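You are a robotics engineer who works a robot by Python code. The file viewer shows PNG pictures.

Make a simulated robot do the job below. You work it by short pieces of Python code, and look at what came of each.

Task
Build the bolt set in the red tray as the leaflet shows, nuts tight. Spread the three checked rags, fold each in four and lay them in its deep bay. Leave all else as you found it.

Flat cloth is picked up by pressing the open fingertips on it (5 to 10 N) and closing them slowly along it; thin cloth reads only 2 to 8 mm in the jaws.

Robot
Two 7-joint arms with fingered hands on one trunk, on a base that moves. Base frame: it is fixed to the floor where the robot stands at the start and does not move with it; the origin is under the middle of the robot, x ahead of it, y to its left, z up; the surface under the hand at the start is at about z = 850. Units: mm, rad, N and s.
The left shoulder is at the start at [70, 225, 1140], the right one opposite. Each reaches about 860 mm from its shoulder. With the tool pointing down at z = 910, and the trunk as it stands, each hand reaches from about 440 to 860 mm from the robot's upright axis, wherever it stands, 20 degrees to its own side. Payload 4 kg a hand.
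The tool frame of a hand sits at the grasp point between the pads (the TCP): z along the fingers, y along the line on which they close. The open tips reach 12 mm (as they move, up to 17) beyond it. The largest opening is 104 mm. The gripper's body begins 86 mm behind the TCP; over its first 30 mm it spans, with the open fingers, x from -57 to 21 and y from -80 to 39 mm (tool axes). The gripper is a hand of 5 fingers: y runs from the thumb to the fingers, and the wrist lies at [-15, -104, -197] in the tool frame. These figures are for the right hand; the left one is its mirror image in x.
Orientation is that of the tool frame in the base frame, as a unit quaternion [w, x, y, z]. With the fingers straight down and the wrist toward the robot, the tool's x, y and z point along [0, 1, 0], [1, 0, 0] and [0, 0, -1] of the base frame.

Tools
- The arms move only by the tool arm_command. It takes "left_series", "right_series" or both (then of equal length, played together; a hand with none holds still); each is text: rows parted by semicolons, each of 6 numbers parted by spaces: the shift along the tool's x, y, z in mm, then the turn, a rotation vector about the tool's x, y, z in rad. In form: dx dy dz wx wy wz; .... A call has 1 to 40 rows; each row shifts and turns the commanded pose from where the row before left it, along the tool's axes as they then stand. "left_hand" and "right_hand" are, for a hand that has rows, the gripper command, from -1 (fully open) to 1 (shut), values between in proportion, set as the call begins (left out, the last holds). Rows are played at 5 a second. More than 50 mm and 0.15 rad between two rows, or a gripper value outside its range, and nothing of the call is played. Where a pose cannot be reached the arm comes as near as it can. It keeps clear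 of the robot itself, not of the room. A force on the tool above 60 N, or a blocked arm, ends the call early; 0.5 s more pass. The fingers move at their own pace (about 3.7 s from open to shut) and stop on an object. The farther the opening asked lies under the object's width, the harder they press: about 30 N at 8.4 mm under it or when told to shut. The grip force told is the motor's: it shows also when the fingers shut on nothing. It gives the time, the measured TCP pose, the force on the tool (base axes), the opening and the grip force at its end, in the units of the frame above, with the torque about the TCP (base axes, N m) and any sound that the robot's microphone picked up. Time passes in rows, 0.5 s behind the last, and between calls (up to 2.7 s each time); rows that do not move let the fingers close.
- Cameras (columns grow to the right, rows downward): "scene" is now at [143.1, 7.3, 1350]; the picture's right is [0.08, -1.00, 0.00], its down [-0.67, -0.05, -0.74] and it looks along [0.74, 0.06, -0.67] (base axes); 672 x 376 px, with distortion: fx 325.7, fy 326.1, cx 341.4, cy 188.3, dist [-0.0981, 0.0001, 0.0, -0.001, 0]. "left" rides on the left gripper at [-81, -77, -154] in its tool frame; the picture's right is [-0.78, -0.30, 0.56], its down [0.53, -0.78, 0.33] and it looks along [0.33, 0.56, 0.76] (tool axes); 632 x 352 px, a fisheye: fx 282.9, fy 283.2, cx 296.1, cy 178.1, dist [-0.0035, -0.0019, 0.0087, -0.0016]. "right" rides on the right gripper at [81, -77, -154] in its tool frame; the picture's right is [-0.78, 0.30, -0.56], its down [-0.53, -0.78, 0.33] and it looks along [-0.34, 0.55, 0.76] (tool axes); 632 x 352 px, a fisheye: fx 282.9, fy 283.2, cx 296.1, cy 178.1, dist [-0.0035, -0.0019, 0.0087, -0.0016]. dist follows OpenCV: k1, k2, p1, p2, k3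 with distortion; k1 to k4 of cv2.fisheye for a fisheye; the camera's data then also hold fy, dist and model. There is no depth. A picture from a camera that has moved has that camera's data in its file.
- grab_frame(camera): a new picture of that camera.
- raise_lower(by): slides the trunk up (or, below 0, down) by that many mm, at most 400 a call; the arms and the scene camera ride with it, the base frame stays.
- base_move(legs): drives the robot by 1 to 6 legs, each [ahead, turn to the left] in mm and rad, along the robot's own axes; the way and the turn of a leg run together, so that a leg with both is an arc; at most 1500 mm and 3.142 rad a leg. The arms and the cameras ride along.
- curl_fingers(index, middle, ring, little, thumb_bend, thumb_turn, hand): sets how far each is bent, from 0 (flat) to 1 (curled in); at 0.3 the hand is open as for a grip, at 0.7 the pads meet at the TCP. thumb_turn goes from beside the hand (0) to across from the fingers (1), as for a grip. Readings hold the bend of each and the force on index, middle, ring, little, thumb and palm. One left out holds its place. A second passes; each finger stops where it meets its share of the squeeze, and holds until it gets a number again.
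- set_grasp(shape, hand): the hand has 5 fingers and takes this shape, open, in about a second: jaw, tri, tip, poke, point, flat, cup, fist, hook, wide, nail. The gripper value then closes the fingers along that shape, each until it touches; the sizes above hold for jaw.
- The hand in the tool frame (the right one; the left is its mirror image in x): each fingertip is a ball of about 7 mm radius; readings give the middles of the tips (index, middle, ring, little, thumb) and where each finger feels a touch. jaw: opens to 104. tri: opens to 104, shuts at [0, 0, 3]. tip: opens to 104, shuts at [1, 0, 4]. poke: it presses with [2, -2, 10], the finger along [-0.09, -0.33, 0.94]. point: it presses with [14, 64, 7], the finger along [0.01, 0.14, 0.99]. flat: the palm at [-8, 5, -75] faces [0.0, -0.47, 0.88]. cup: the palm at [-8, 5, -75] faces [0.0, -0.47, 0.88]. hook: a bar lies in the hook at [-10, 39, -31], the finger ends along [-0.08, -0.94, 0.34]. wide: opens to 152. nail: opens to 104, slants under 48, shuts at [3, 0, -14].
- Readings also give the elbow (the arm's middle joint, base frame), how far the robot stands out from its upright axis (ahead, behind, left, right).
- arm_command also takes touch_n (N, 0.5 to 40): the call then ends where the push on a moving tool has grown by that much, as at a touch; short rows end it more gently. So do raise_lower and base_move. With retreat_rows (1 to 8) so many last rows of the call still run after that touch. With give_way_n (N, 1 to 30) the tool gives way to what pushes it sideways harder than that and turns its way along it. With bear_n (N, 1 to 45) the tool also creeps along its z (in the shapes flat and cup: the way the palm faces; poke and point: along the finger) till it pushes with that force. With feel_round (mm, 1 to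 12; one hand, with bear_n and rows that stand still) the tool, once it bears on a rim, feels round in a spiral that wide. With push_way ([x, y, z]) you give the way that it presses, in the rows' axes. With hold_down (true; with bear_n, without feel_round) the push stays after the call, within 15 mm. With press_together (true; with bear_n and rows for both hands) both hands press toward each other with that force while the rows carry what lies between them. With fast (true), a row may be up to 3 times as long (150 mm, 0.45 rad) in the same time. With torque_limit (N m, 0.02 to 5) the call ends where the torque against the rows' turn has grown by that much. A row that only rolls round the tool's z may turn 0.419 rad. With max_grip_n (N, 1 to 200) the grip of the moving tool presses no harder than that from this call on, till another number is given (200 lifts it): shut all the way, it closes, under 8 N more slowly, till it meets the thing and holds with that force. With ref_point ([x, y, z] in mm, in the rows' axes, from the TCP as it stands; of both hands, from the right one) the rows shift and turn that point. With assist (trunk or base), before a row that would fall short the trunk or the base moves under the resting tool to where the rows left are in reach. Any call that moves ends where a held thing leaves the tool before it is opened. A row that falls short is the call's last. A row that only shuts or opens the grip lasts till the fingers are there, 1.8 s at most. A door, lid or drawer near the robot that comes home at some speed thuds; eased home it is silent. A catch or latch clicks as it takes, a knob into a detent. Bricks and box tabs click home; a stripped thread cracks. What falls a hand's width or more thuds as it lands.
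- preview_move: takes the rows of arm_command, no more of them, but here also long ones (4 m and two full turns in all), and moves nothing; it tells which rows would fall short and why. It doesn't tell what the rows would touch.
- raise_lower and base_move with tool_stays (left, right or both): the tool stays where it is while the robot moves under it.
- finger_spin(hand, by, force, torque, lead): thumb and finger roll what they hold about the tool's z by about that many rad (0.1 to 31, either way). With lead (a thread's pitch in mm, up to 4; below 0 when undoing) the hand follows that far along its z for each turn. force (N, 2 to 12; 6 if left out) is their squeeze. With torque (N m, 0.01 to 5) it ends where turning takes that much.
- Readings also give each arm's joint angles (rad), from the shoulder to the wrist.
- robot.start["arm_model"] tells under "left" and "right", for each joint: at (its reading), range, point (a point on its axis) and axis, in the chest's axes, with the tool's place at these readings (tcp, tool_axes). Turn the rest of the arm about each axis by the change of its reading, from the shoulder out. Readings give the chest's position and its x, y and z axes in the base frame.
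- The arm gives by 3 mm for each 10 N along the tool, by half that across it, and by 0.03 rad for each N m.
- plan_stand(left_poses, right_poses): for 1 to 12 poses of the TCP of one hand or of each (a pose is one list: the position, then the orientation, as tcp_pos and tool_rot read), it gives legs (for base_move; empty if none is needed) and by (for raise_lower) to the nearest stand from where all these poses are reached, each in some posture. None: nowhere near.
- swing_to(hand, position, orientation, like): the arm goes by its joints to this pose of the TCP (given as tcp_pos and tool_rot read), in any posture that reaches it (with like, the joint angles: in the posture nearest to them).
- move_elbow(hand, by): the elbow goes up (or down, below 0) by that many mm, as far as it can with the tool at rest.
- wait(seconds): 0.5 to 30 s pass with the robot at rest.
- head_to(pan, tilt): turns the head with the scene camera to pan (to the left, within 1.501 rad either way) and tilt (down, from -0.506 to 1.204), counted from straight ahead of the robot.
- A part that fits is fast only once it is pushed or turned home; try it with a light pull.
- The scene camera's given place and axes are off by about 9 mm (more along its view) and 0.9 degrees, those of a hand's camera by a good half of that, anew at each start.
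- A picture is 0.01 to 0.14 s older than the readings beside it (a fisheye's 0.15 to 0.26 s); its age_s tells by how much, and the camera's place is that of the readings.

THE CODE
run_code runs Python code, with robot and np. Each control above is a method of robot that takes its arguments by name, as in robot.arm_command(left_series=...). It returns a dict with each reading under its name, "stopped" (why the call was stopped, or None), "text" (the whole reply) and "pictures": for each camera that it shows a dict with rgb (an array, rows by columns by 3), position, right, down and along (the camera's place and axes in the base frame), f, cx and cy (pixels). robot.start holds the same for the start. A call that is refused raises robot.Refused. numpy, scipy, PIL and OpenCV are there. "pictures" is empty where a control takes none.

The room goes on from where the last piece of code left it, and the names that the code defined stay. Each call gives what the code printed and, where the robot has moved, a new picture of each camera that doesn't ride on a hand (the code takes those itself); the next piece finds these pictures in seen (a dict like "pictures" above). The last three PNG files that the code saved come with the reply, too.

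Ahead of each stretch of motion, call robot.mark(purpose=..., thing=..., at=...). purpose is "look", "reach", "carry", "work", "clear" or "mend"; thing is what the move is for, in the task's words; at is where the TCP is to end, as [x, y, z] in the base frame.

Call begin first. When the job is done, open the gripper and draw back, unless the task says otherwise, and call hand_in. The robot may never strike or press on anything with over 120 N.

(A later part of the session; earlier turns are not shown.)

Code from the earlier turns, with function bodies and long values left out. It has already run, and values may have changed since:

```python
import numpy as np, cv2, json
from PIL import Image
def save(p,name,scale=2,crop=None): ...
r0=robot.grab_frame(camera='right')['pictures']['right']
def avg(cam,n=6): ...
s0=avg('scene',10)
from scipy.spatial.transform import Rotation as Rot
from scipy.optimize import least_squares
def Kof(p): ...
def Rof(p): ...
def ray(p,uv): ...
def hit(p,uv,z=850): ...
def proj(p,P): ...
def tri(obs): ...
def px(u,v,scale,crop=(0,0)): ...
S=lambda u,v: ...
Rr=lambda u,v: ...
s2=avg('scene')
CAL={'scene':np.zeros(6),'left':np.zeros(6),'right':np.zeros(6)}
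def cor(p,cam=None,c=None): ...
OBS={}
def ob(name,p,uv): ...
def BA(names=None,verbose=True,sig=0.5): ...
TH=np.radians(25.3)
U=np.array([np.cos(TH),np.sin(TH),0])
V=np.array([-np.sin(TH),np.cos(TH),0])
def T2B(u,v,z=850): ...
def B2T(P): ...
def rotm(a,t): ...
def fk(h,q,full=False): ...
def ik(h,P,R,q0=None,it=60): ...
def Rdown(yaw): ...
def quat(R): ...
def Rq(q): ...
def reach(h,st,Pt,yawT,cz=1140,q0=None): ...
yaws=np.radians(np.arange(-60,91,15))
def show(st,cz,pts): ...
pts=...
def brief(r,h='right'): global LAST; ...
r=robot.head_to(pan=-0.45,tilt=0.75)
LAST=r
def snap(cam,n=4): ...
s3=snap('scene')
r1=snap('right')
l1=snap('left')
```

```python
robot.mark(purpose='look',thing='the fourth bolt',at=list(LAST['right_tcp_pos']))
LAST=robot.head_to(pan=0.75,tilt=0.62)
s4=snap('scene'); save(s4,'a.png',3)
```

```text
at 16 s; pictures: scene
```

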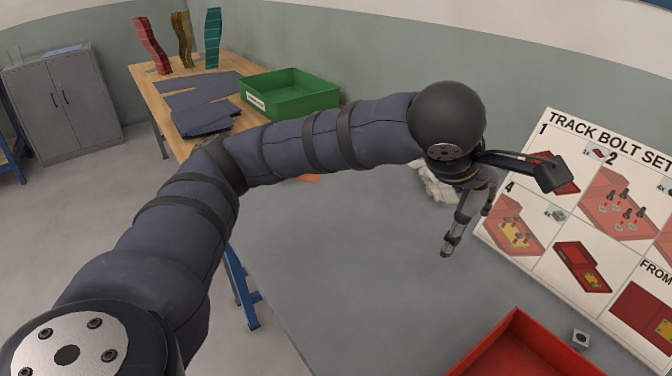

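View /workdir/runs/start0/a.png

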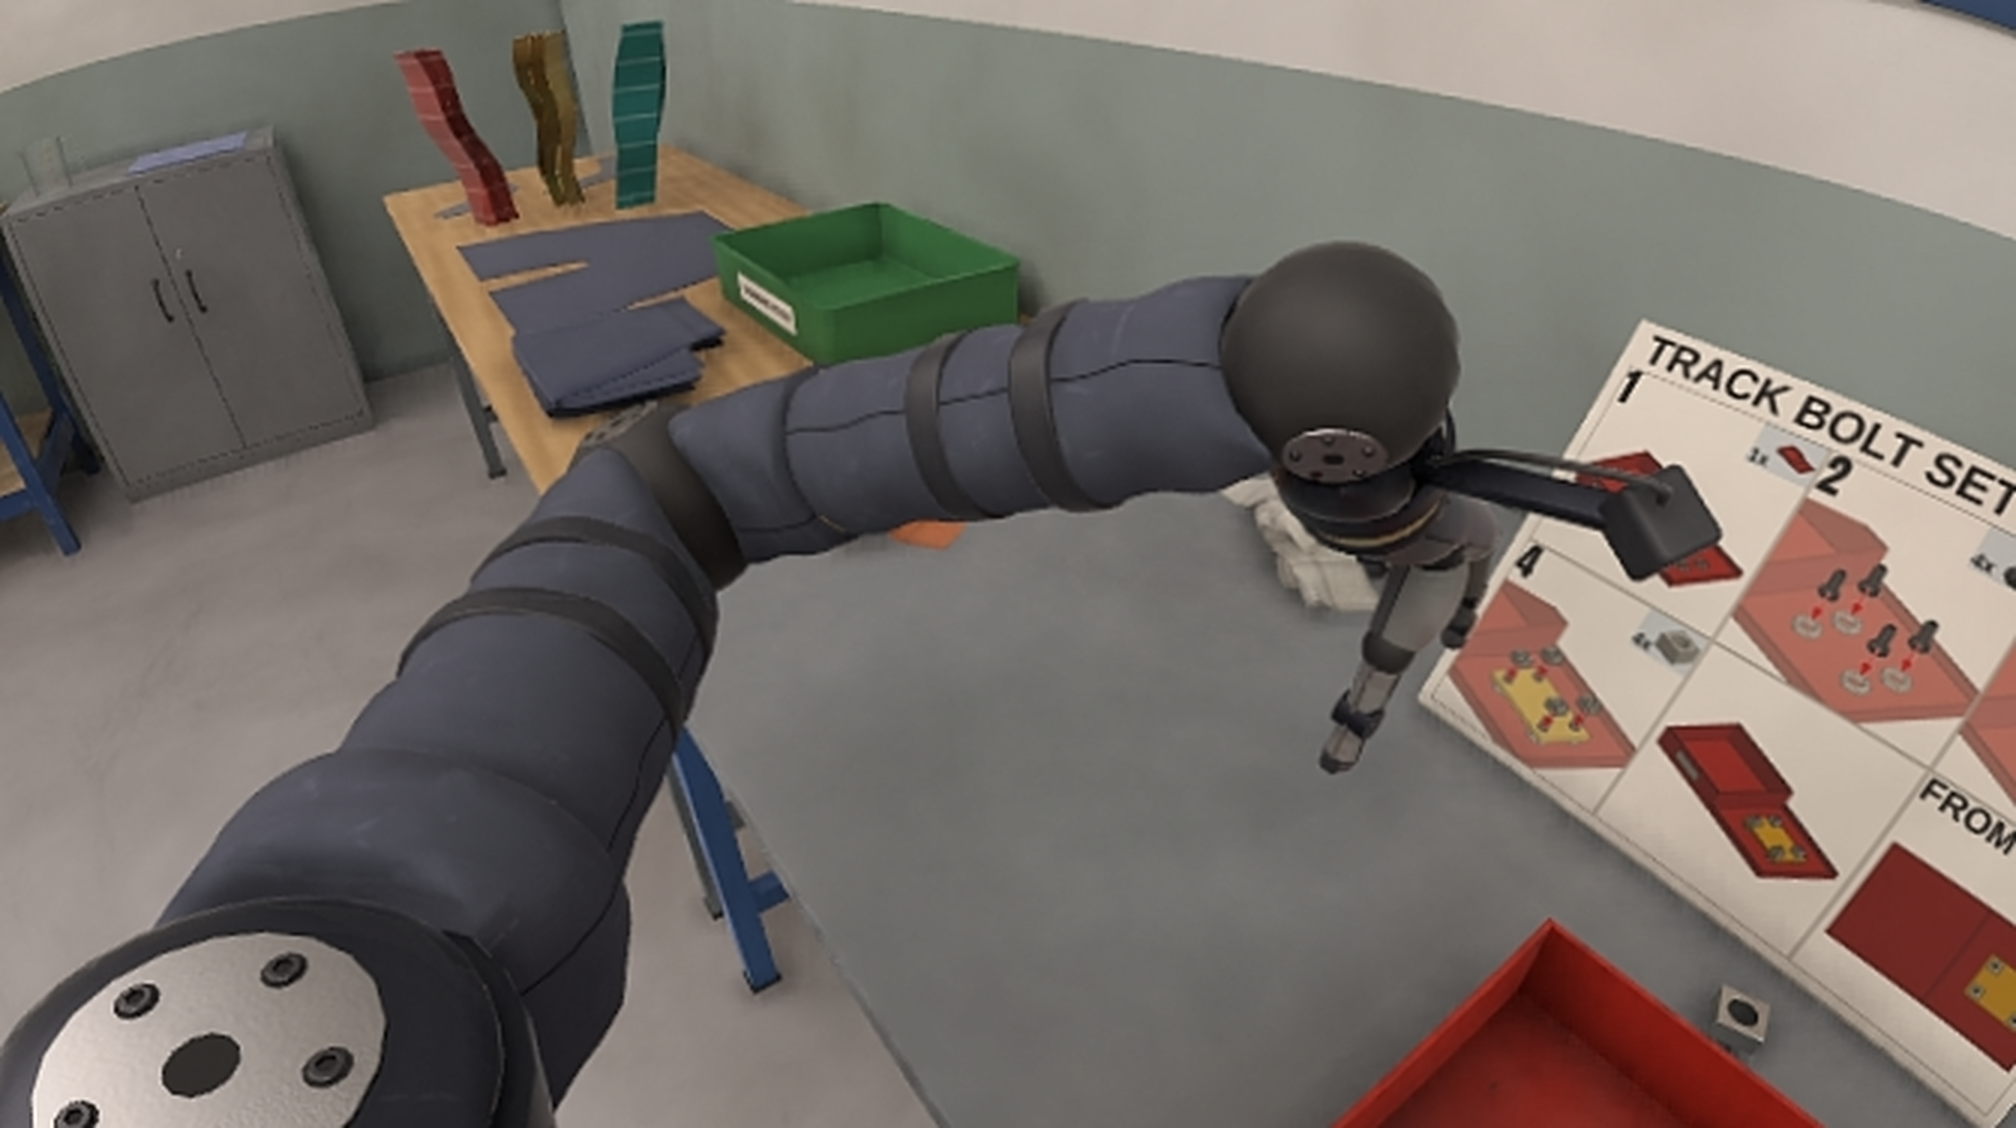

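```python
for k,a in {'tray FL top':(527,779),'tray FR top':(998,686),'nutA':(726,696),'nutB':(1020,661),'nutC':(1099,632),'pl1':(1172,469),'pl2':(1295,442),'pl3':(1341,493),'pl4':(1211,524),'pk1':(1177,849),'pk2':(1226,966),'pk3':(1357,802),'pk4':(1419,909),'leaf BL':(316,702),'leaf BR':(941,614),'leaf TL':(207,237),'leaf TR':(884,150),'sh NR':(1635,1040),'sh FR':(1377,652),'speck':(611,928),'speck2':(670,918),'speck3':(934,729)}.items(): ob(k,s3,S(*a))
for k,a in {'tray FL top':(155,244),'tray FR top':(529,652),'nutA':(390,344),'nutB':(627,626),'nutC':(725,688),'pl1':(990,620),'pl4':(950,711),'pk1':(512,952),'leaf BL':(239,22),'leaf BR':(643,492),'leaf TR':(1099,68),'sh FR':(906,985),'speck':(134,477)}.items(): ob(k,r1,S(*a))
for k,a in {'tray FL top':(1330,552),'nutA':(1479,344),'leaf BL':(907,457),'leaf BR':(1673,171),'speck':(1460,729),'speck2':(1537,703)}.items(): ob(k,l1,S(*a))
for k,a in {'tray FL top':(1551,919),'nutA':(1743,1011),'leaf BL':(1418,700),'leaf TL':(1643,320)}.items(): ob(k,s4,S(*a))
ob('pk4',s2,S(997,252)); ob('leaf TR',s0,S(1319,95)); ob('sh FR',s0,S(1701,479))
P=BA()
for k in P: print(k,B2T(P[k]))
```

```text
scene [ 4.8  1.  17.2] [-5.4 13.6 16. ]
left [-4.   0.6 -5.7] [-1.3 -1.  -7.6]
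right [ 1.9 -2.7  5. ] [-7.9  0.4 -2.7]
tray FL top [594.7 -45.6 912.6] [0.7, 0.5, 0.9, 1.0, 1.0, 0.6, 0.1, 1.1, 0.6]
tray FR top [ 700.7 -274.3  911.4] [0.4, 0.5, 0.4, 0.2, 0.1]
tray NL top [ 360.6 -153.3  916.1] [1.0, 0.4, 1.1]
nutA [ 702.7 -100.5  863.3] [0.2, 0.4, 0.3, 0.4, 0.2, 0.5, 0.0, 0.4, 0.6]
nutB [ 763.5 -274.2  862.3] [0.5, 0.3, 0.2, 0.2]
nutC [ 796.2 -320.6  862.1] [0.2, 0.6, 0.4, 0.5, 0.5]
nutD [1181.9 -352.6  857.3] [0.8, 0.6, 0.7]
boltA top [1046.7 -347.6  891.4] [0.3, 0.5, 0.3]
pl1 [ 966.9 -356.   871.3] [0.3, 0.2, 0.0, 0.4, 0.6]
pl2 [1018.4 -450.8  872.1] [0.1, 0.2, 0.5, 0.3]
pl3 [ 956.9 -482.9  873.3] [0.2, 0.1, 0.2]
pl4 [ 906.3 -388.4  872.5] [0.2, 0.1, 0.2, 0.3, 0.4]
pk1 [ 644.4 -381.5  863.5] [0.2, 0.4, 0.2, 0.3, 0.2]
pk2 [ 583.3 -410.1  863.3] [0.4, 0.3, 0.5, 0.2]
pk3 [ 690.3 -479.5  863.1] [0.2, 0.3, 0.1]
leaf BL [654.6 177.9 852.8] [0.7, 0.2, 0.2, 1.0, 0.7, 0.6, 0.1, 0.4, 0.2]
leaf BR [ 805.2 -212.7  854.4] [0.7, 1.0, 0.7, 0.6, 0.0, 0.1]
tray NL bot [ 360.4 -154.7  850.8] [0.6, 0.6]
tray FL bot [595.  -45.6 850.6] [0.6, 0.3, 1.6, 0.3]
tray NR top [ 459.6 -372.8  921. ] [0.0, 0.0]
sh NR [ 568.2 -604.7  870.4] [0.3, 0.1, 0.1]
speck [ 558.3 -122.6  858.1] [0.3, 0.7, 0.1, 1.1, 1.7, 17.0, 3.2, 23.4]
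leaf TL [ 794.2  231.9 1113.2] [0.4, 0.1, 0.1, 0.2, 0.3]
pk4 [ 629.4 -508.5  862.3] [0.2, 0.3]
leaf TR [ 943.7 -159.4 1114. ] [0.3, 0.3, 0.1]
sh FR [ 801.1 -498.7  869.7] [0.8, 0.4, 1.0]
speck2 [ 561.8 -125.8  856.9] [0.3, 0.2]
tray FL top [ 518.1 -295.3  912.6]
tray FR top [ 516.3 -547.5  911.4]
tray NL top [ 260.4 -292.7  916.1]
nutA [ 592.4 -391.1  863.3]
nutB [ 573.1 -574.2  862.3]
nutC [ 582.8 -630.1  862.1]
nutD [ 917.9 -823.9  857.3]
boltA top [ 797.7 -761.6  891.4]
pl1 [ 722.  -735.1  871.3]
pl2 [ 728.1 -842.8  872.1]
pl3 [ 658.8 -845.5  873.3]
pl4 [ 653.4 -738.4  872.5]
pk1 [ 419.6 -620.3  863.5]
pk2 [ 352.1 -620.1  863.3]
pk3 [ 419.2 -728.5  863.1]
leaf BL [ 667.9 -118.9  852.8]
leaf BR [ 637.1 -536.4  854.4]
tray NL bot [ 259.7 -293.9  850.8]
tray FL bot [ 518.5 -295.6  850.6]
tray NR top [ 256.2 -533.5  921. ]
sh NR [ 255.2 -789.5  870.4]
speck [ 452.3 -349.4  858.1]
leaf TL [ 817.1 -129.8 1113.2]
pk4 [ 351.7 -728.7  862.3]
leaf TR [ 785.1 -547.4 1114. ]
sh FR [ 511.1 -793.2  869.7]
speck2 [ 454.1 -353.8  856.9]
at 16 s; pictures: none, as the robot has not moved
```

```python
del OBS['speck']
def RT(yaw,pitch=0,roll=0):
    # yaw deg in table frame; pitch>0: fingers point away from the wrist (about tool x); roll about tool y
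    return Rdown(TH+np.radians(yaw))@Rot.from_euler('xy',[-np.radians(pitch),np.radians(roll)]).as_matrix()
def cur(h): return np.array(LAST[h+'_tcp_pos'],float),Rq(LAST[h+'_tool_rot'])
def yawT(R): return np.degrees(np.arctan2(R[1,1],R[0,1])-TH)
def G(gap): return float(np.clip(1-gap/52,-1,1))
from scipy.spatial.transform import Slerp
def path(h,wps,step=45,astep=0.13,n=None,blend=True,ease=True,start=None):
    P0,R0=start or cur(h)
    Ps=[P0]+[T2B(*w[0]) for w in wps]; Rs=[R0]
    for w in wps: Rs.append(Rs[-1] if w[1] is None else w[1])
    L=[max(np.linalg.norm(Ps[i+1]-Ps[i])/step,np.linalg.norm(Rot.from_matrix(Rs[i].T@Rs[i+1]).as_rotvec())/astep,1e-4) for i in range(len(wps))]
    S_=np.r_[0,np.cumsum(L)]; tot=S_[-1]
    if n is None: n=int(np.ceil(tot+(1.0 if ease and tot>1.5 else 0)-1e-6))
    n=max(n,1)
    w=np.ones(n)
    if ease and n>2 and tot<=n-1+1e-6: w[0]=w[-1]=.5
    s=np.cumsum(w)/w.sum()*tot; s[-1]=tot
    sl=Slerp(S_,Rot.from_matrix(np.array(Rs)))
    PP=np.stack([np.interp(s,S_,np.array(Ps)[:,k]) for k in range(3)],1); RR=sl(np.clip(s,0,tot)).as_matrix()
    return list(zip(PP,RR))
def rows(h,poses,start=None):
    P0,R0=start or cur(h); out=[]
    for P1,R1 in poses:
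        out.append(np.r_[R0.T@(P1-P0),Rot.from_matrix(R0.T@R1).as_rotvec()]); P0,R0=P1,R1
    return out
def ser(rw): return '; '.join(' '.join(['%.3f'%x for x in r[:3]]+['%.5f'%x for x in r[3:]]) for r in rw)
def go(h,wps,g=None,hold=0,step=45,astep=.13,n=None,pv=False,ease=True,**kw):
    rw=rows(h,path(h,wps,step,astep,n,ease=ease))+[np.zeros(6)]*hold
    a={h+'_series':ser(rw)}
    if pv: print(robot.preview_move(**a)['text']); return
    if g is not None: a[h+'_hand']=g
    return brief(robot.arm_command(**a,**kw),h)
def still(h,n=1,g=None,**kw):
    a={h+'_series':ser([np.zeros(6)]*n)}
    if g is not None: a[h+'_hand']=g
    return brief(robot.arm_command(**a,**kw),h)
def mark(p,t,at): robot.mark(purpose=p,thing=t,at=[float(x) for x in T2B(*at)])
bB=B2T(tri([(cor(s3),px(322,447,8,(290,95))),(cor(r0),px(279,317,8,(270,10))),(cor(r1),S(869,414))])[0]); print(bB)
bC=B2T(tri([(cor(s3),px(469,221,8,(290,95))),(cor(r0),px(431,194,8,(270,10))),(cor(r1),S(1016,406))])[0]); print(bC)
go('right',[((735,-600,975),RT(0))],pv=True)
mark('reach','bolt',(735,-600,975))
LAST=robot.head_to(pan=-0.5,tilt=0.8)
r=brief(robot.set_grasp(shape='tri',hand='right')); print(r['right_fingertips'])
```

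```text
[ 755.3 -599.4  889.6]
[ 858.4 -672.6  889.6]
every row is in reach
right fingertips at the last pose, as now bent (base frame): [[970.0, -198.0, 972.0], [978.0, -212.0, 971.0], [986.0, -228.0, 975.0], [990.0, -242.0, 994.0], [867.0, -253.0, 973.0]]
t 19.0 stop None | r T[ 517.  -619.6 1088.1] F[-0.5  1.6  0.1] gap 102.2 gf 0.1
[[7.6, 58.5, 3.0], [-8.9, 59.3, 3.9], [-24.5, -7.1, -49.3], [-36.6, -8.0, -56.1], [0.1, -58.9, 1.5]]
at 19 s; pictures: scene
```

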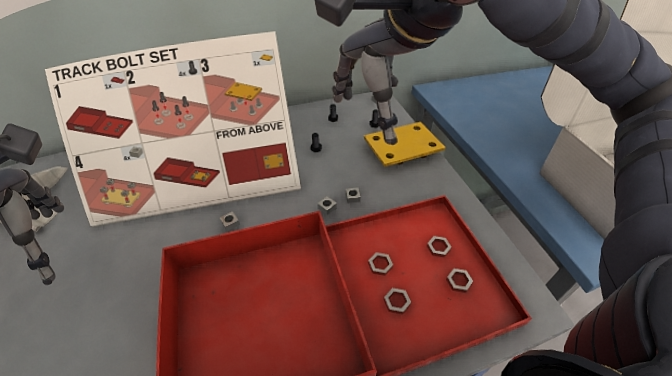

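```python
s5=snap('scene')
def shot(h,n=3):
    p=snap(h,n); p['tcp']=cur(h) if h!='scene' else None; return p
r1b=shot('right')
r=go('right',[((745,-603,945),RT(0))],g=G(42),hold=2); print(r['right_fingertips'])
r2=shot('right'); save(r2,'a.png',3)
```

```text
t 21.1 stop None | r T[ 744.8 -602.8  944.3] F[0.  0.7 0.9] gap 41.3 gf 0.1 right joints allow a turn about the tool's z of: [1.745, -1.745]
[[9.0, 27.9, 3.4], [-8.8, 27.8, 4.2], [-25.6, -7.2, -55.6], [-36.7, -8.6, -62.0], [0.1, -29.2, 3.0]]
at 21 s; pictures: scene, a.png
```

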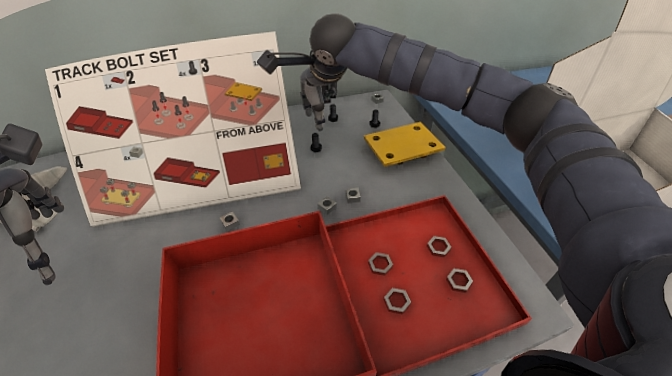

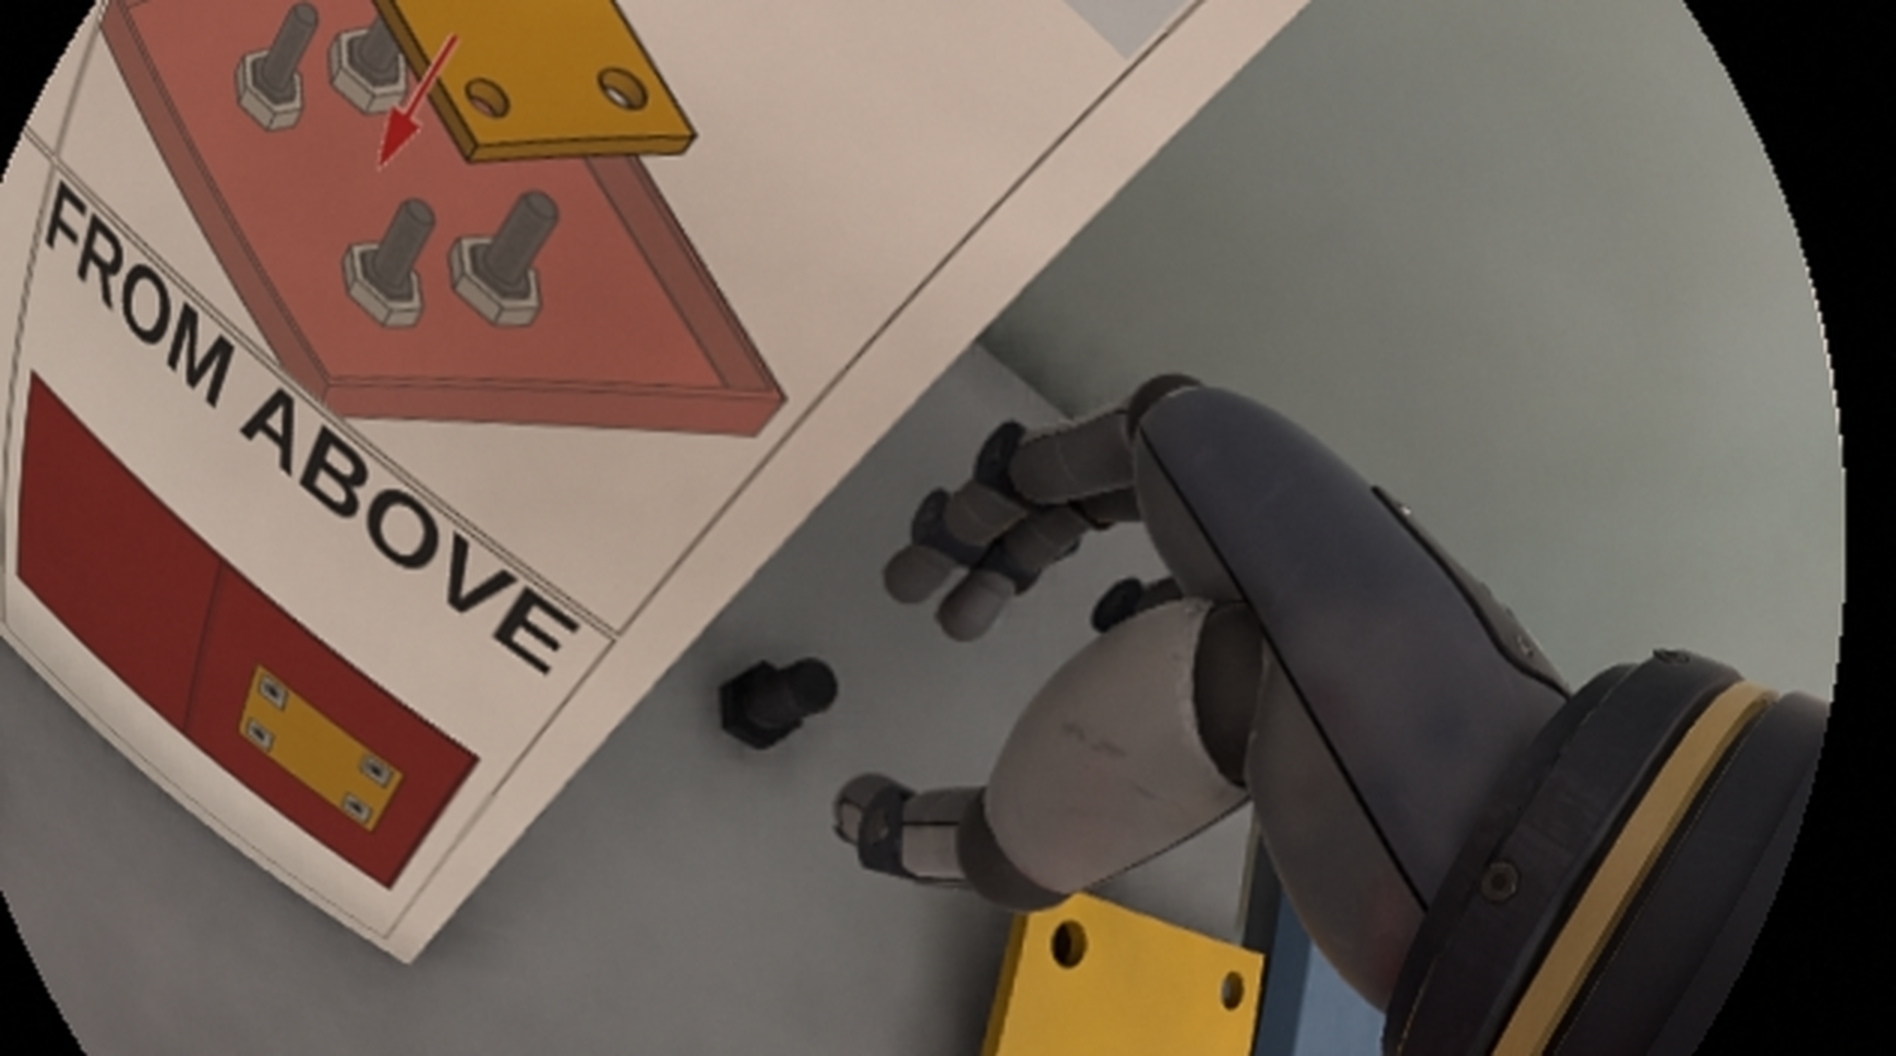

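```python
r2['tips']=np.array(LAST['right_fingertips'])
s6=snap('scene')
def tipsW(h,r=None):
    r=r or LAST
    return np.array(r[h+'_tcp_pos'])+np.array(r[h+'_fingertips'])@Rq(r[h+'_tool_rot']).T
def sphere_outline(p,C,rad):
    d=C-p['position']; d/=np.linalg.norm(d); a=np.cross(d,[0.3,0.1,1]);a/=np.linalg.norm(a);b=np.cross(d,a)
    t=np.linspace(0,2*np.pi,40); return C+rad*(np.outer(np.cos(t),a)+np.outer(np.sin(t),b))
def view(p,name,crop=None,scale=8,lines=(),pts=(),gamma=1.0,raw=False,ret=False):
    q=p if raw else cor(p)
    a=p['rgb']; crop=crop or (0,0,a.shape[1],a.shape[0]); crop=[int(c) for c in crop]
    crop=[max(crop[0],0),max(crop[1],0),min(crop[2],a.shape[1]),min(crop[3],a.shape[0])]
    a=a[crop[1]:crop[3],crop[0]:crop[2]]
    a=(255*(a/255.)**gamma).astype(np.uint8)
    a=cv2.resize(a,None,fx=scale,fy=scale,interpolation=cv2.INTER_CUBIC)
    f=lambda X:(proj(q,np.array(X).reshape(-1,3))-crop[:2]+.5)*scale-.5
    cols=[(0,255,0),(0,255,255),(255,255,0),(255,0,255)]
    for i,L in enumerate(lines): cv2.polylines(a,[np.round(f(L)*16).astype(np.int32)],False,cols[0],1,cv2.LINE_AA,4)
    for X in pts: cv2.drawMarker(a,tuple(int(v) for v in np.round(f(X)[0])),(0,255,255),cv2.MARKER_CROSS,12,1)
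    if ret: return a
    Image.fromarray(a).save(name)
tw=tipsW('right')
view(r2,'a.png',(230,160,360,300),9,[sphere_outline(cor(r2),tw[i],7) for i in (0,1,4)],gamma=.6)
view(s6,'b.png',(290,75,400,165),12,[sphere_outline(cor(s6),tw[i],7) for i in (0,1,4)],gamma=.6)
```

```text
at 21 s; pictures: a.png, b.png
```

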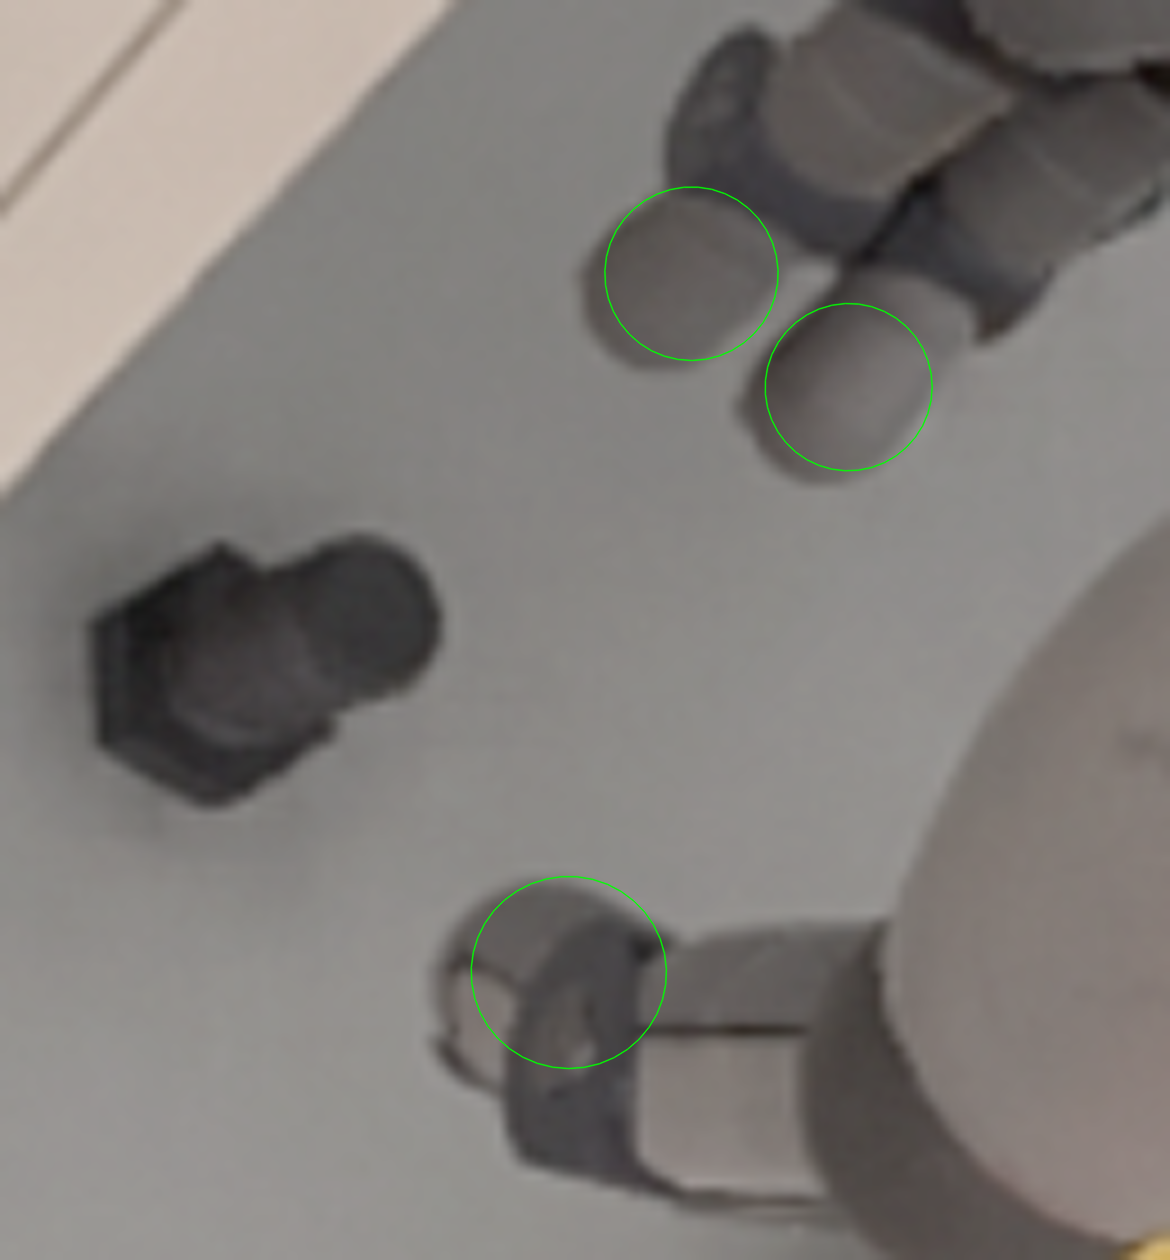

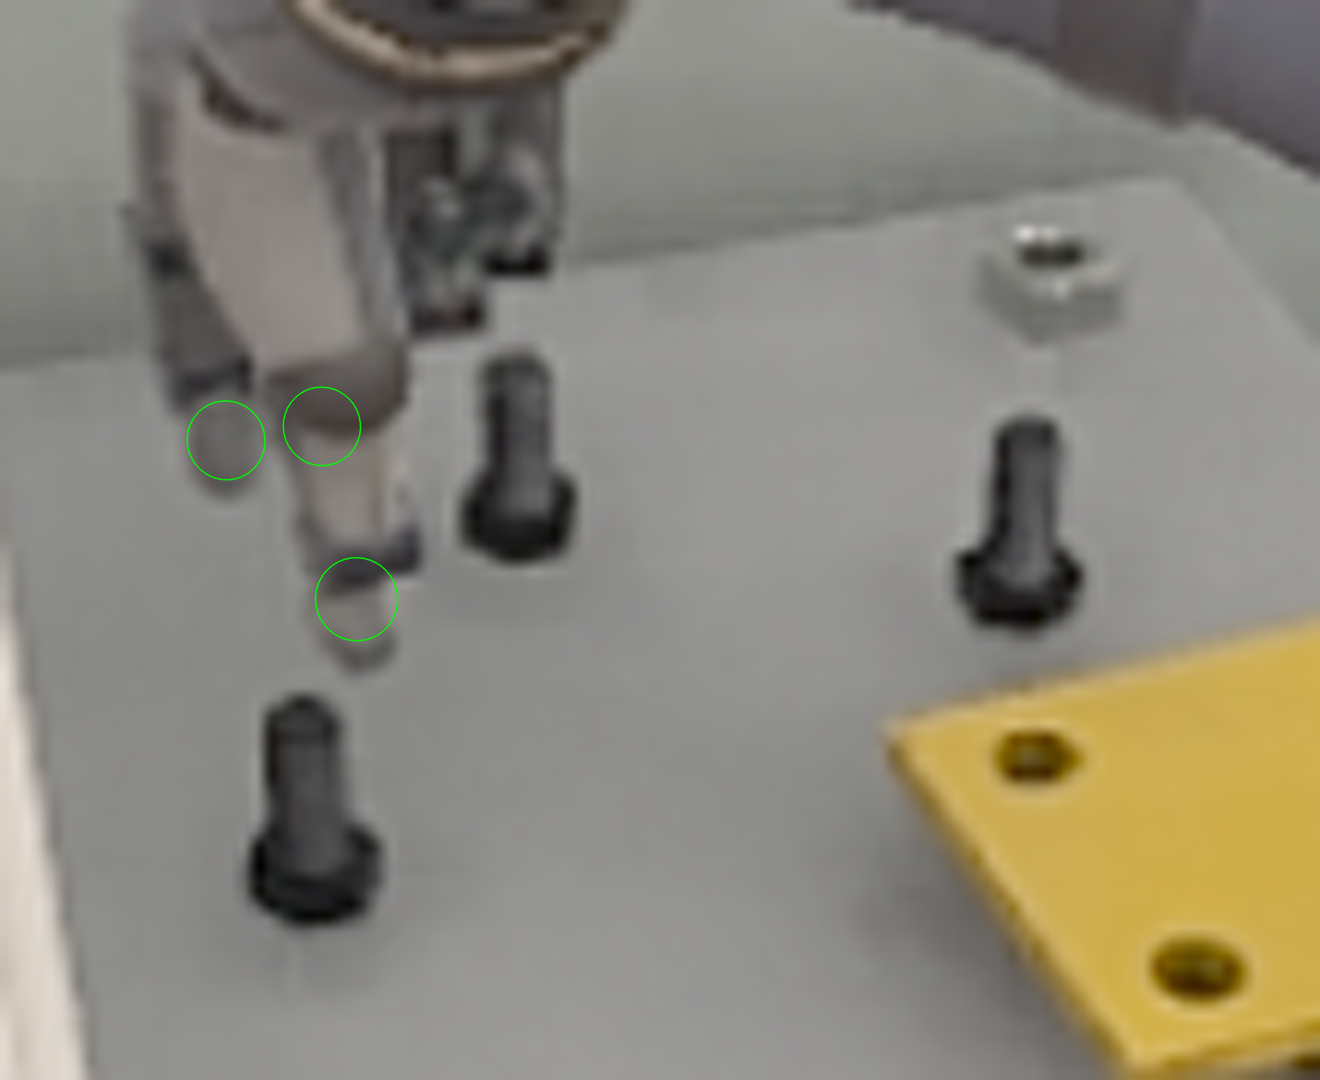

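```python
from scipy import ndimage as ndi
def gray(p): return p['rgb'].astype(float).mean(2)
def blob_contour(p,uv,rad=25,frac=.5,dark=True,img=None,thr=None):
    g=gray(p) if img is None else img
    x0,y0=max(int(uv[0]-rad),0),max(int(uv[1]-rad),0); c=g[y0:int(uv[1]+rad)+1,x0:int(uv[0]+rad)+1]
    K=6; c=cv2.resize(c,None,fx=K,fy=K,interpolation=cv2.INTER_CUBIC)
    sx,sy=int((uv[0]-x0+.5)*K),int((uv[1]-y0+.5)*K)
    if thr is None:
        inside=np.median(c[sy-K:sy+K,sx-K:sx+K]); bg=np.median(c); thr=inside+(bg-inside)*frac
    m=(c<thr) if dark else (c>thr)
    lab,n=ndi.label(m); m=ndi.binary_fill_holes(lab==lab[sy,sx])
    cs=max(cv2.findContours(m.astype(np.uint8),cv2.RETR_EXTERNAL,cv2.CHAIN_APPROX_NONE)[0],key=len)[:,0,:]
    return (cs[::3]+.5)/K-.5+[x0,y0]
def sdist_convex(Q,poly):
    h=cv2.convexHull(poly.astype(np.float32),returnPoints=False)[:,0]; A=poly[h]; B=np.roll(A,-1,0); E=B-A
    L2=(E**2).sum(1)+1e-12; D=Q[:,None,:]-A[None]; t=np.clip((D*E).sum(2)/L2,0,1); d=np.linalg.norm(D-t[...,None]*E,axis=2).min(1)
    cr=E[None,:,0]*D[...,1]-E[None,:,1]*D[...,0]; ins=(cr>=0).all(1)|(cr<=0).all(1)
    return np.where(ins,-d,d)
def ring(r,z,n=24,ph=0): t=np.arange(n)*2*np.pi/n+ph; return np.c_[r*np.cos(t),r*np.sin(t),np.full(n,z)]
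def Rz(deg): return Rot.from_euler('z',deg,degrees=True).as_matrix()
MT=Rz(np.degrees(TH))
def place(X,pos,yaw,tilt=(0,0)):
    return (X@Rz(yaw).T@Rot.from_rotvec([tilt[0],tilt[1],0]).as_matrix().T+pos)@MT.T
BD=dict(r=7.,H=40.,af=22.,hh=9.)
def bolt_parts(d,pos,yaw,tilt=(0,0)):
    Rh=d['af']/np.sqrt(3)
    return [place(np.r_[ring(Rh,0,6),ring(Rh,d['hh'],6)],pos,yaw,tilt),place(np.r_[ring(d['r'],d['hh']),ring(d['r'],d['H']-1),ring(d['r']-1,d['H'])],pos,yaw,tilt)]
def sil_res(q,Q,parts): return np.min([sdist_convex(Q,proj(q,X)) for X in parts],0)
def close(X): return np.r_[X,X[:1]]
def wire(parts,ns): 
    out=[]
    for X,n in zip(parts,ns): out+=[close(X[i:i+n]) for i in range(0,len(X),n)]
    return out
def cen(p,uv,rad=6,**k):
    Q=blob_contour(p,uv,rad,**k); return np.array(cv2.fitEllipse(Q.astype(np.float32))[0])
ob('leaf BR',r2,S(407,965)); ob('pl1',r2,S(1068,943)); ob('pl2',r2,S(1231,990))
ob('pl1',s6,px(1036,756,12,(290,75))); ob('pl4',s6,px(1198,969,12,(290,75))); ob('nutD',s6,px(1052,253,12,(290,75)))
ob('bBtop',r2,px(362,616,9,(230,160))); ob('bBtop',s6,px(302,722,12,(290,75))); ob('bBtop',r1,S(866,417))
P=BA(verbose=False); print({k:(v[:3]*1000,v[3:]) for k,v in CAL.items()}); print(B2T(P['bBtop']),B2T(P['nutD']))
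views=[(r2,25),(s6,14),(r1,16)]
Qs=[blob_contour(p,proj(cor(p),T2B(755,-599,868)),rad,frac=.55) for p,rad in views]
def f(x):
    d=dict(r=x[4],H=x[5],af=x[6],hh=x[7]); parts=bolt_parts(d,x[:3],x[3])
    return np.concatenate([sil_res(cor(p),Q,parts) for (p,_),Q in zip(views,Qs)])
best=min((least_squares(f,[755,-599,850,y,7,40,22,9],diff_step=None,loss='soft_l1',f_scale=.5) for y in (0,20,40)),key=lambda o:o.cost)
print(best.x,np.sqrt(np.mean(best.fun**2)))
for (p,_),Q in zip(views,Qs):
    def f1(x):
        d=dict(r=x[3],H=x[4],af=x[5],hh=x[6]); return sil_res(cor(p),Q,bolt_parts(d,[x[0],x[1],850],x[2]))
    o=least_squares(f1,best.x[[0,1,3,4,5,6,7]]); print(o.x,np.sqrt(np.mean(o.fun**2)))
x=best.x; view(r2,'a.png',(230,205,290,260),16,wire(bolt_parts(dict(r=x[4],H=x[5],af=x[6],hh=x[7]),x[:3],x[3]),[6,24]),gamma=.5)
```

```text
{'scene': (array([ 4.8,  0.6, 16.7]), array([-5.5, 13.2, 15.6])), 'left': (array([-0.8,  1.7, -6. ]), array([-2.5, -0.1, -6.9])), 'right': (array([ 4.4, -1.8,  5. ]), array([-8.1,  0.9, -2. ]))}
[ 755.7 -599.6  887.7] [ 912.5 -817.6  862.2]
[ 755.9 -599.7  848.7   28.3    7.9   41.2   24.2   10.3] 0.18777265604710922
[ 755.5 -599.4   28.     7.9   40.7   24.1   10. ] 0.156967985356327
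[ 754.2 -599.    26.8    7.7   41.9   23.7   10.9] 0.12317848837820941
[ 754.3 -599.5   28.9    7.7   41.    24.2   10.1] 0.12464982368705195
at 21 s; pictures: a.png
```

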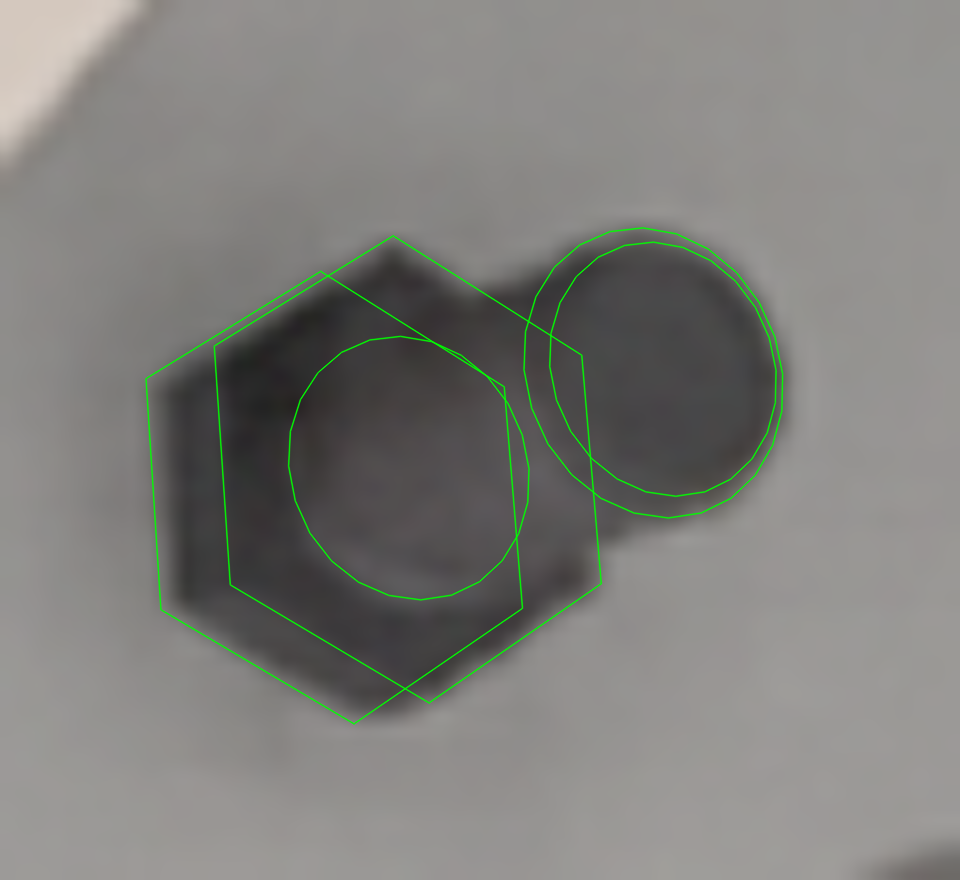

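```python
BD=dict(r=7.8,H=40.6,af=24.,hh=10.)
PK={'pk1':[419.6,-620.3],'pk2':[352.1,-620.1],'pk3':[419.2,-728.5],'pk4':[351.7,-728.7]}
def ortho(p,u0,u1,v0,v1,z,res=0.25,raw=False):
    us=np.arange(u1,u0,-res); vs=np.arange(v1,v0,-res)
    UU,VV=np.meshgrid(us,vs,indexing='ij'); X=UU.reshape(-1,1)*U+VV.reshape(-1,1)*V+[0,0,z]
    uv=proj(p if raw else cor(p),X).astype(np.float32).reshape(len(us),len(vs),2)
    return cv2.remap(p['rgb'],uv[...,0],uv[...,1],cv2.INTER_CUBIC)
def samp(img,uv): return ndi.map_coordinates(img,[uv[:,1],uv[:,0]],order=3,mode='nearest')
def edge_pts(p,img,A,B,nrm,sign,span=2.5,n=7,t0=.2,t1=.8):
    # A,B,nrm in base frame; finds the steepest step of given sign along nrm
    q=cor(p); out=[]; ss=np.linspace(-span,span,41)
    for t in np.linspace(t0,t1,n):
        X=A+(B-A)*t+ss[:,None]*nrm; uv=proj(q,X)
        if (uv<2).any() or (uv[:,0]>img.shape[1]-3).any() or (uv[:,1]>img.shape[0]-3).any(): continue
        x0,y0=np.maximum(uv.min(0).astype(int)-6,0); sub=img[y0:int(uv[:,1].max())+8,x0:int(uv[:,0].max())+8]
        g=sign*np.gradient(samp(sub,uv-[x0,y0])); i=np.argmax(g)
        if i<2 or i>38: continue
        w=np.clip(g-.5*g[i],0,None); lab,_=ndi.label(w>0); w=w*(lab==lab[i])
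        out.append(((uv*w[:,None]).sum(0)/w.sum(),g[i]/(ss[1]-ss[0])))
    return out
def fit_pocket(p,c,z=863,yaw=30,afi=26,afo=35,skip=(),it=3,minstep=12):
    img=p['rgb'][...,1].astype(float); x=np.array([c[0],c[1],yaw,afi,afo],float); q=cor(p)
    for _ in range(it):
        E=[]
        for j,sg in ((3,1),(4,-1)):
            H=place(ring(x[j]/np.sqrt(3),0,6),[x[0],x[1],z],x[2]); C=H.mean(0)
            for k in range(6):
                if k in skip: continue
                A,B=H[k],H[(k+1)%6]; nr=(A+B)/2-C; nr/=np.linalg.norm(nr)
                E+=[(j,k,B2T(hit(q,uv,z))[:2]) for uv,st in edge_pts(p,img,A,B,nr,sg) if st>minstep]
        def f(x): return np.array([ (X-x[:2])@[np.cos(np.radians(x[2]+30+60*k)),np.sin(np.radians(x[2]+30+60*k))]-x[j]/2 for j,k,X in E])
        o=least_squares(f,x,loss='soft_l1',f_scale=.3); x=o.x
    return x,round(float(np.sqrt(np.mean(o.fun**2))),2),len(E)
for k,c in PK.items():
    for nm,p in (('s3',s3),('s6',s6)): print(k,nm,*fit_pocket(p,c))
print('r1',*fit_pocket(r1,PK['pk1'])); print('r0',*fit_pocket(r0,PK['pk1']))
Image.fromarray(np.hstack([ortho(s6,320,450,-760,-590,863,.2),ortho(r1b,320,450,-760,-590,863,.2)])).save('a.png')
```

```text
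pk1 s3 [ 421.2 -621.    32.5   25.5   36.6] 0.97 83
pk1 s6 [ 421.2 -621.    34.3   25.6   36.6] 0.91 83
pk2 s3 [ 353.1 -620.5   27.7   25.6   36.5] 1.01 84
pk2 s6 [ 353.1 -620.5   36.6   25.3   36.5] 0.95 84
pk3 s3 [ 420.5 -729.1   40.    25.8   36.5] 0.9 84
pk3 s6 [ 420.3 -729.2   34.9   25.8   36.2] 0.92 83
pk4 s3 [ 352.2 -728.7   27.7   25.8   36.8] 0.98 84
pk4 s6 [ 352.3 -728.5   25.3   25.5   36.3] 0.93 84
r1 [ 420.2 -621.1   42.6   25.4   36.4] 0.9 84
r0 [ 421.3 -621.3   16.6   24.6   37. ] 0.74 84
at 21 s; pictures: a.png
```

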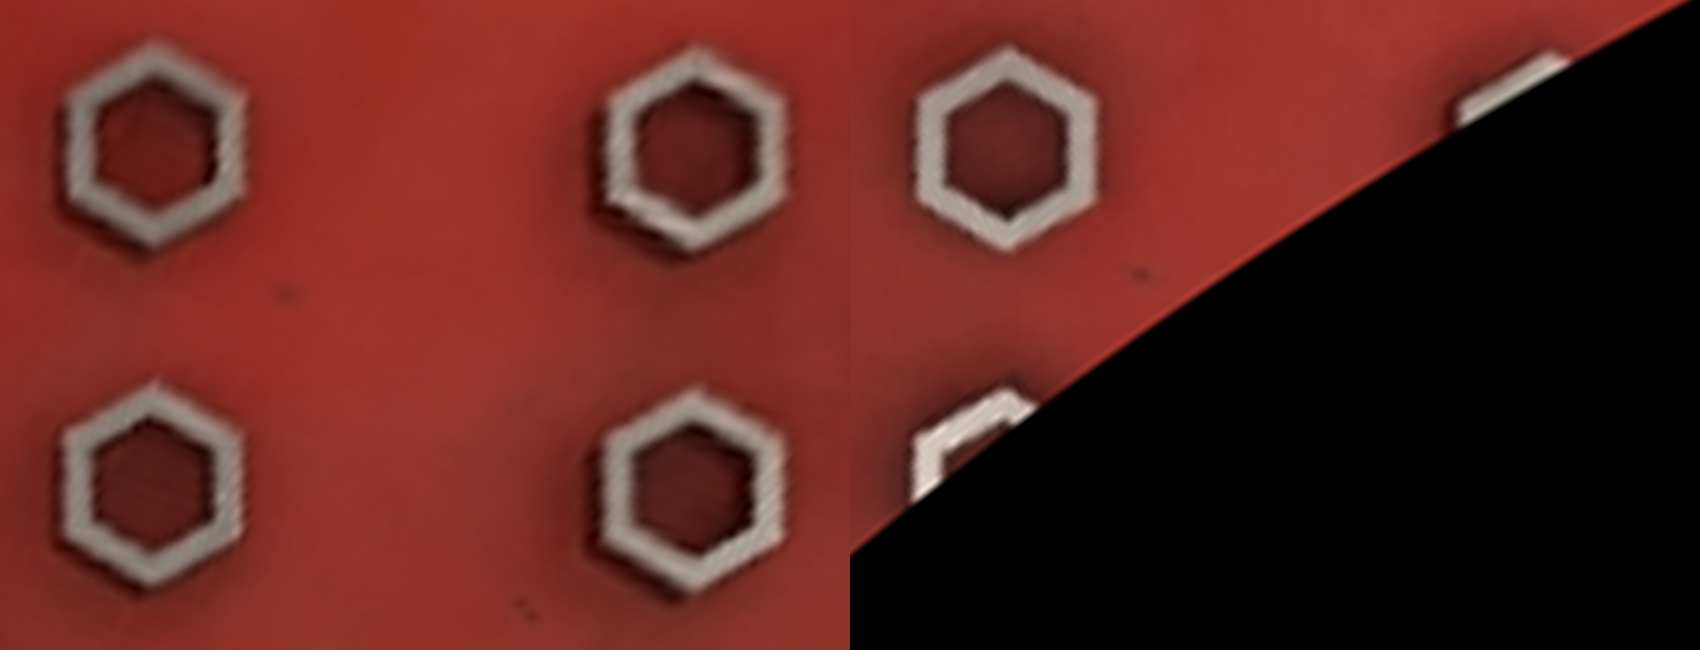

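```python
np.set_printoptions(precision=2)
for k,c in PK.items():
    for nm,p in (('s3',s3),('s6',s6)): print(k,nm,*fit_pocket(p,c,yaw=0))
print('r1',*fit_pocket(r1,PK['pk1'],yaw=0)); print('r0',*fit_pocket(r0,PK['pk1'],yaw=0))
np.set_printoptions(precision=1)
def stand():
    c=B2T(LAST['chest position']); a=np.array(LAST['chest axes'])[0]; return (c[0],c[1],np.arctan2(a[1],a[0])-TH)
print(stand(),np.degrees(yaws))
for cz in (1140,1220,1280,1340,1400): show(stand(),cz,{k:(v[0],v[1],885) for k,v in PK.items()})
```

```text
pk1 s3 [ 421.21 -620.94   -0.42   24.86   35.43] 0.21 84
pk1 s6 [ 421.21 -621.03   -0.7    24.81   35.35] 0.25 84
pk2 s3 [ 353.18 -620.5    -0.2    24.89   35.4 ] 0.16 84
pk2 s6 [ 353.08 -620.5    -0.4    24.68   35.38] 0.16 84
pk3 s3 [ 420.46 -729.13    0.2    25.16   35.62] 0.25 84
pk3 s6 [ 420.32 -729.19   -0.7    25.11   35.25] 0.26 84
pk4 s3 [ 352.29 -728.65   -0.57   25.05   35.5 ] 0.21 84
pk4 s6 [ 352.19 -728.54   -0.25   24.75   35.43] 0.2 84
r1 [ 420.21 -621.08   -0.82   24.79   35.49] 0.12 84
r0 [ 421.42 -621.35    0.49   23.89   36.13] 0.32 84
(np.float64(31.336518515007135), np.float64(-466.98380336726734), np.float64(0.2002928423082871)) [-60. -45. -30. -15.   0.  15.  30.  45.  60.  75.  90.]
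stand 31.336518515007135 -466.98380336726734 11 cz 1140 pk1 #.......### | pk2 ........... | pk3 .......#### | pk4 .........##
stand 31.336518515007135 -466.98380336726734 11 cz 1220 pk1 ##.....#### | pk2 .........## | pk3 #....###### | pk4 ........###
stand 31.336518515007135 -466.98380336726734 11 cz 1280 pk1 ########### | pk2 .##....#### | pk3 ########### | pk4 #....######
stand 31.336518515007135 -466.98380336726734 11 cz 1340 pk1 ########### | pk2 .########## | pk3 ########### | pk4 ###########
stand 31.336518515007135 -466.98380336726734 11 cz 1400 pk1 ########### | pk2 ########### | pk3 ########### | pk4 ###########
at 21 s; pictures: none, as the robot has not moved
```

```python
PK={'pk1':[420.7,-621.0],'pk2':[352.7,-620.5],'pk3':[419.9,-729.0],'pk4':[351.9,-728.5]}
mark('reach','bolt',(754.7,-599.4,884))
r=go('right',[((754.7,-599.4,912),RT(0)),((754.7,-599.4,884.5),RT(0))],g=G(30),step=20,hold=1); print(r['right_fingertips'])
r3=shot('right')
r=still('right',3,g=1,max_grip_n=14); print(r['right_fingertips'],r['right_finger forces'])
r4=shot('right'); r4['tips']=np.array(r['right_fingertips'])
W=wire(bolt_parts(BD,[755.5,-599.4,849.5],28),[6,24])
Image.fromarray(np.hstack([view(p,'',(250,170,350,280),8,W,gamma=.6,ret=True) for p in (r3,r4)])).save('a.png')
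```

```text
t 22.6 stop None | r T[ 755.  -599.   884.6] F[0.1 1.5 1. ] gap 29.2 gf 0.0 right joints allow a turn about the tool's z of: [1.571, -1.571]
[[8.9, 22.5, 3.9], [-8.9, 22.1, 4.6], [-25.6, -7.2, -55.6], [-36.2, -8.8, -61.6], [0.0, -23.3, 3.3]]
t 24.9 stop None | r T[ 755.  -599.1  884.9] F[0.1 1.7 1. ] gap 7.3 gf 11.8 right joints allow a turn about the tool's z of: [1.571, -1.571]
[[8.5, 9.3, 4.6], [-8.7, 12.4, 4.1], [-25.3, -7.0, -63.5], [-35.8, -6.8, -68.4], [0.1, -10.2, 3.1]] [4.7, 5.7, 0.0, 0.1, 9.5, 0.0]
at 25 s; pictures: scene, a.png
```

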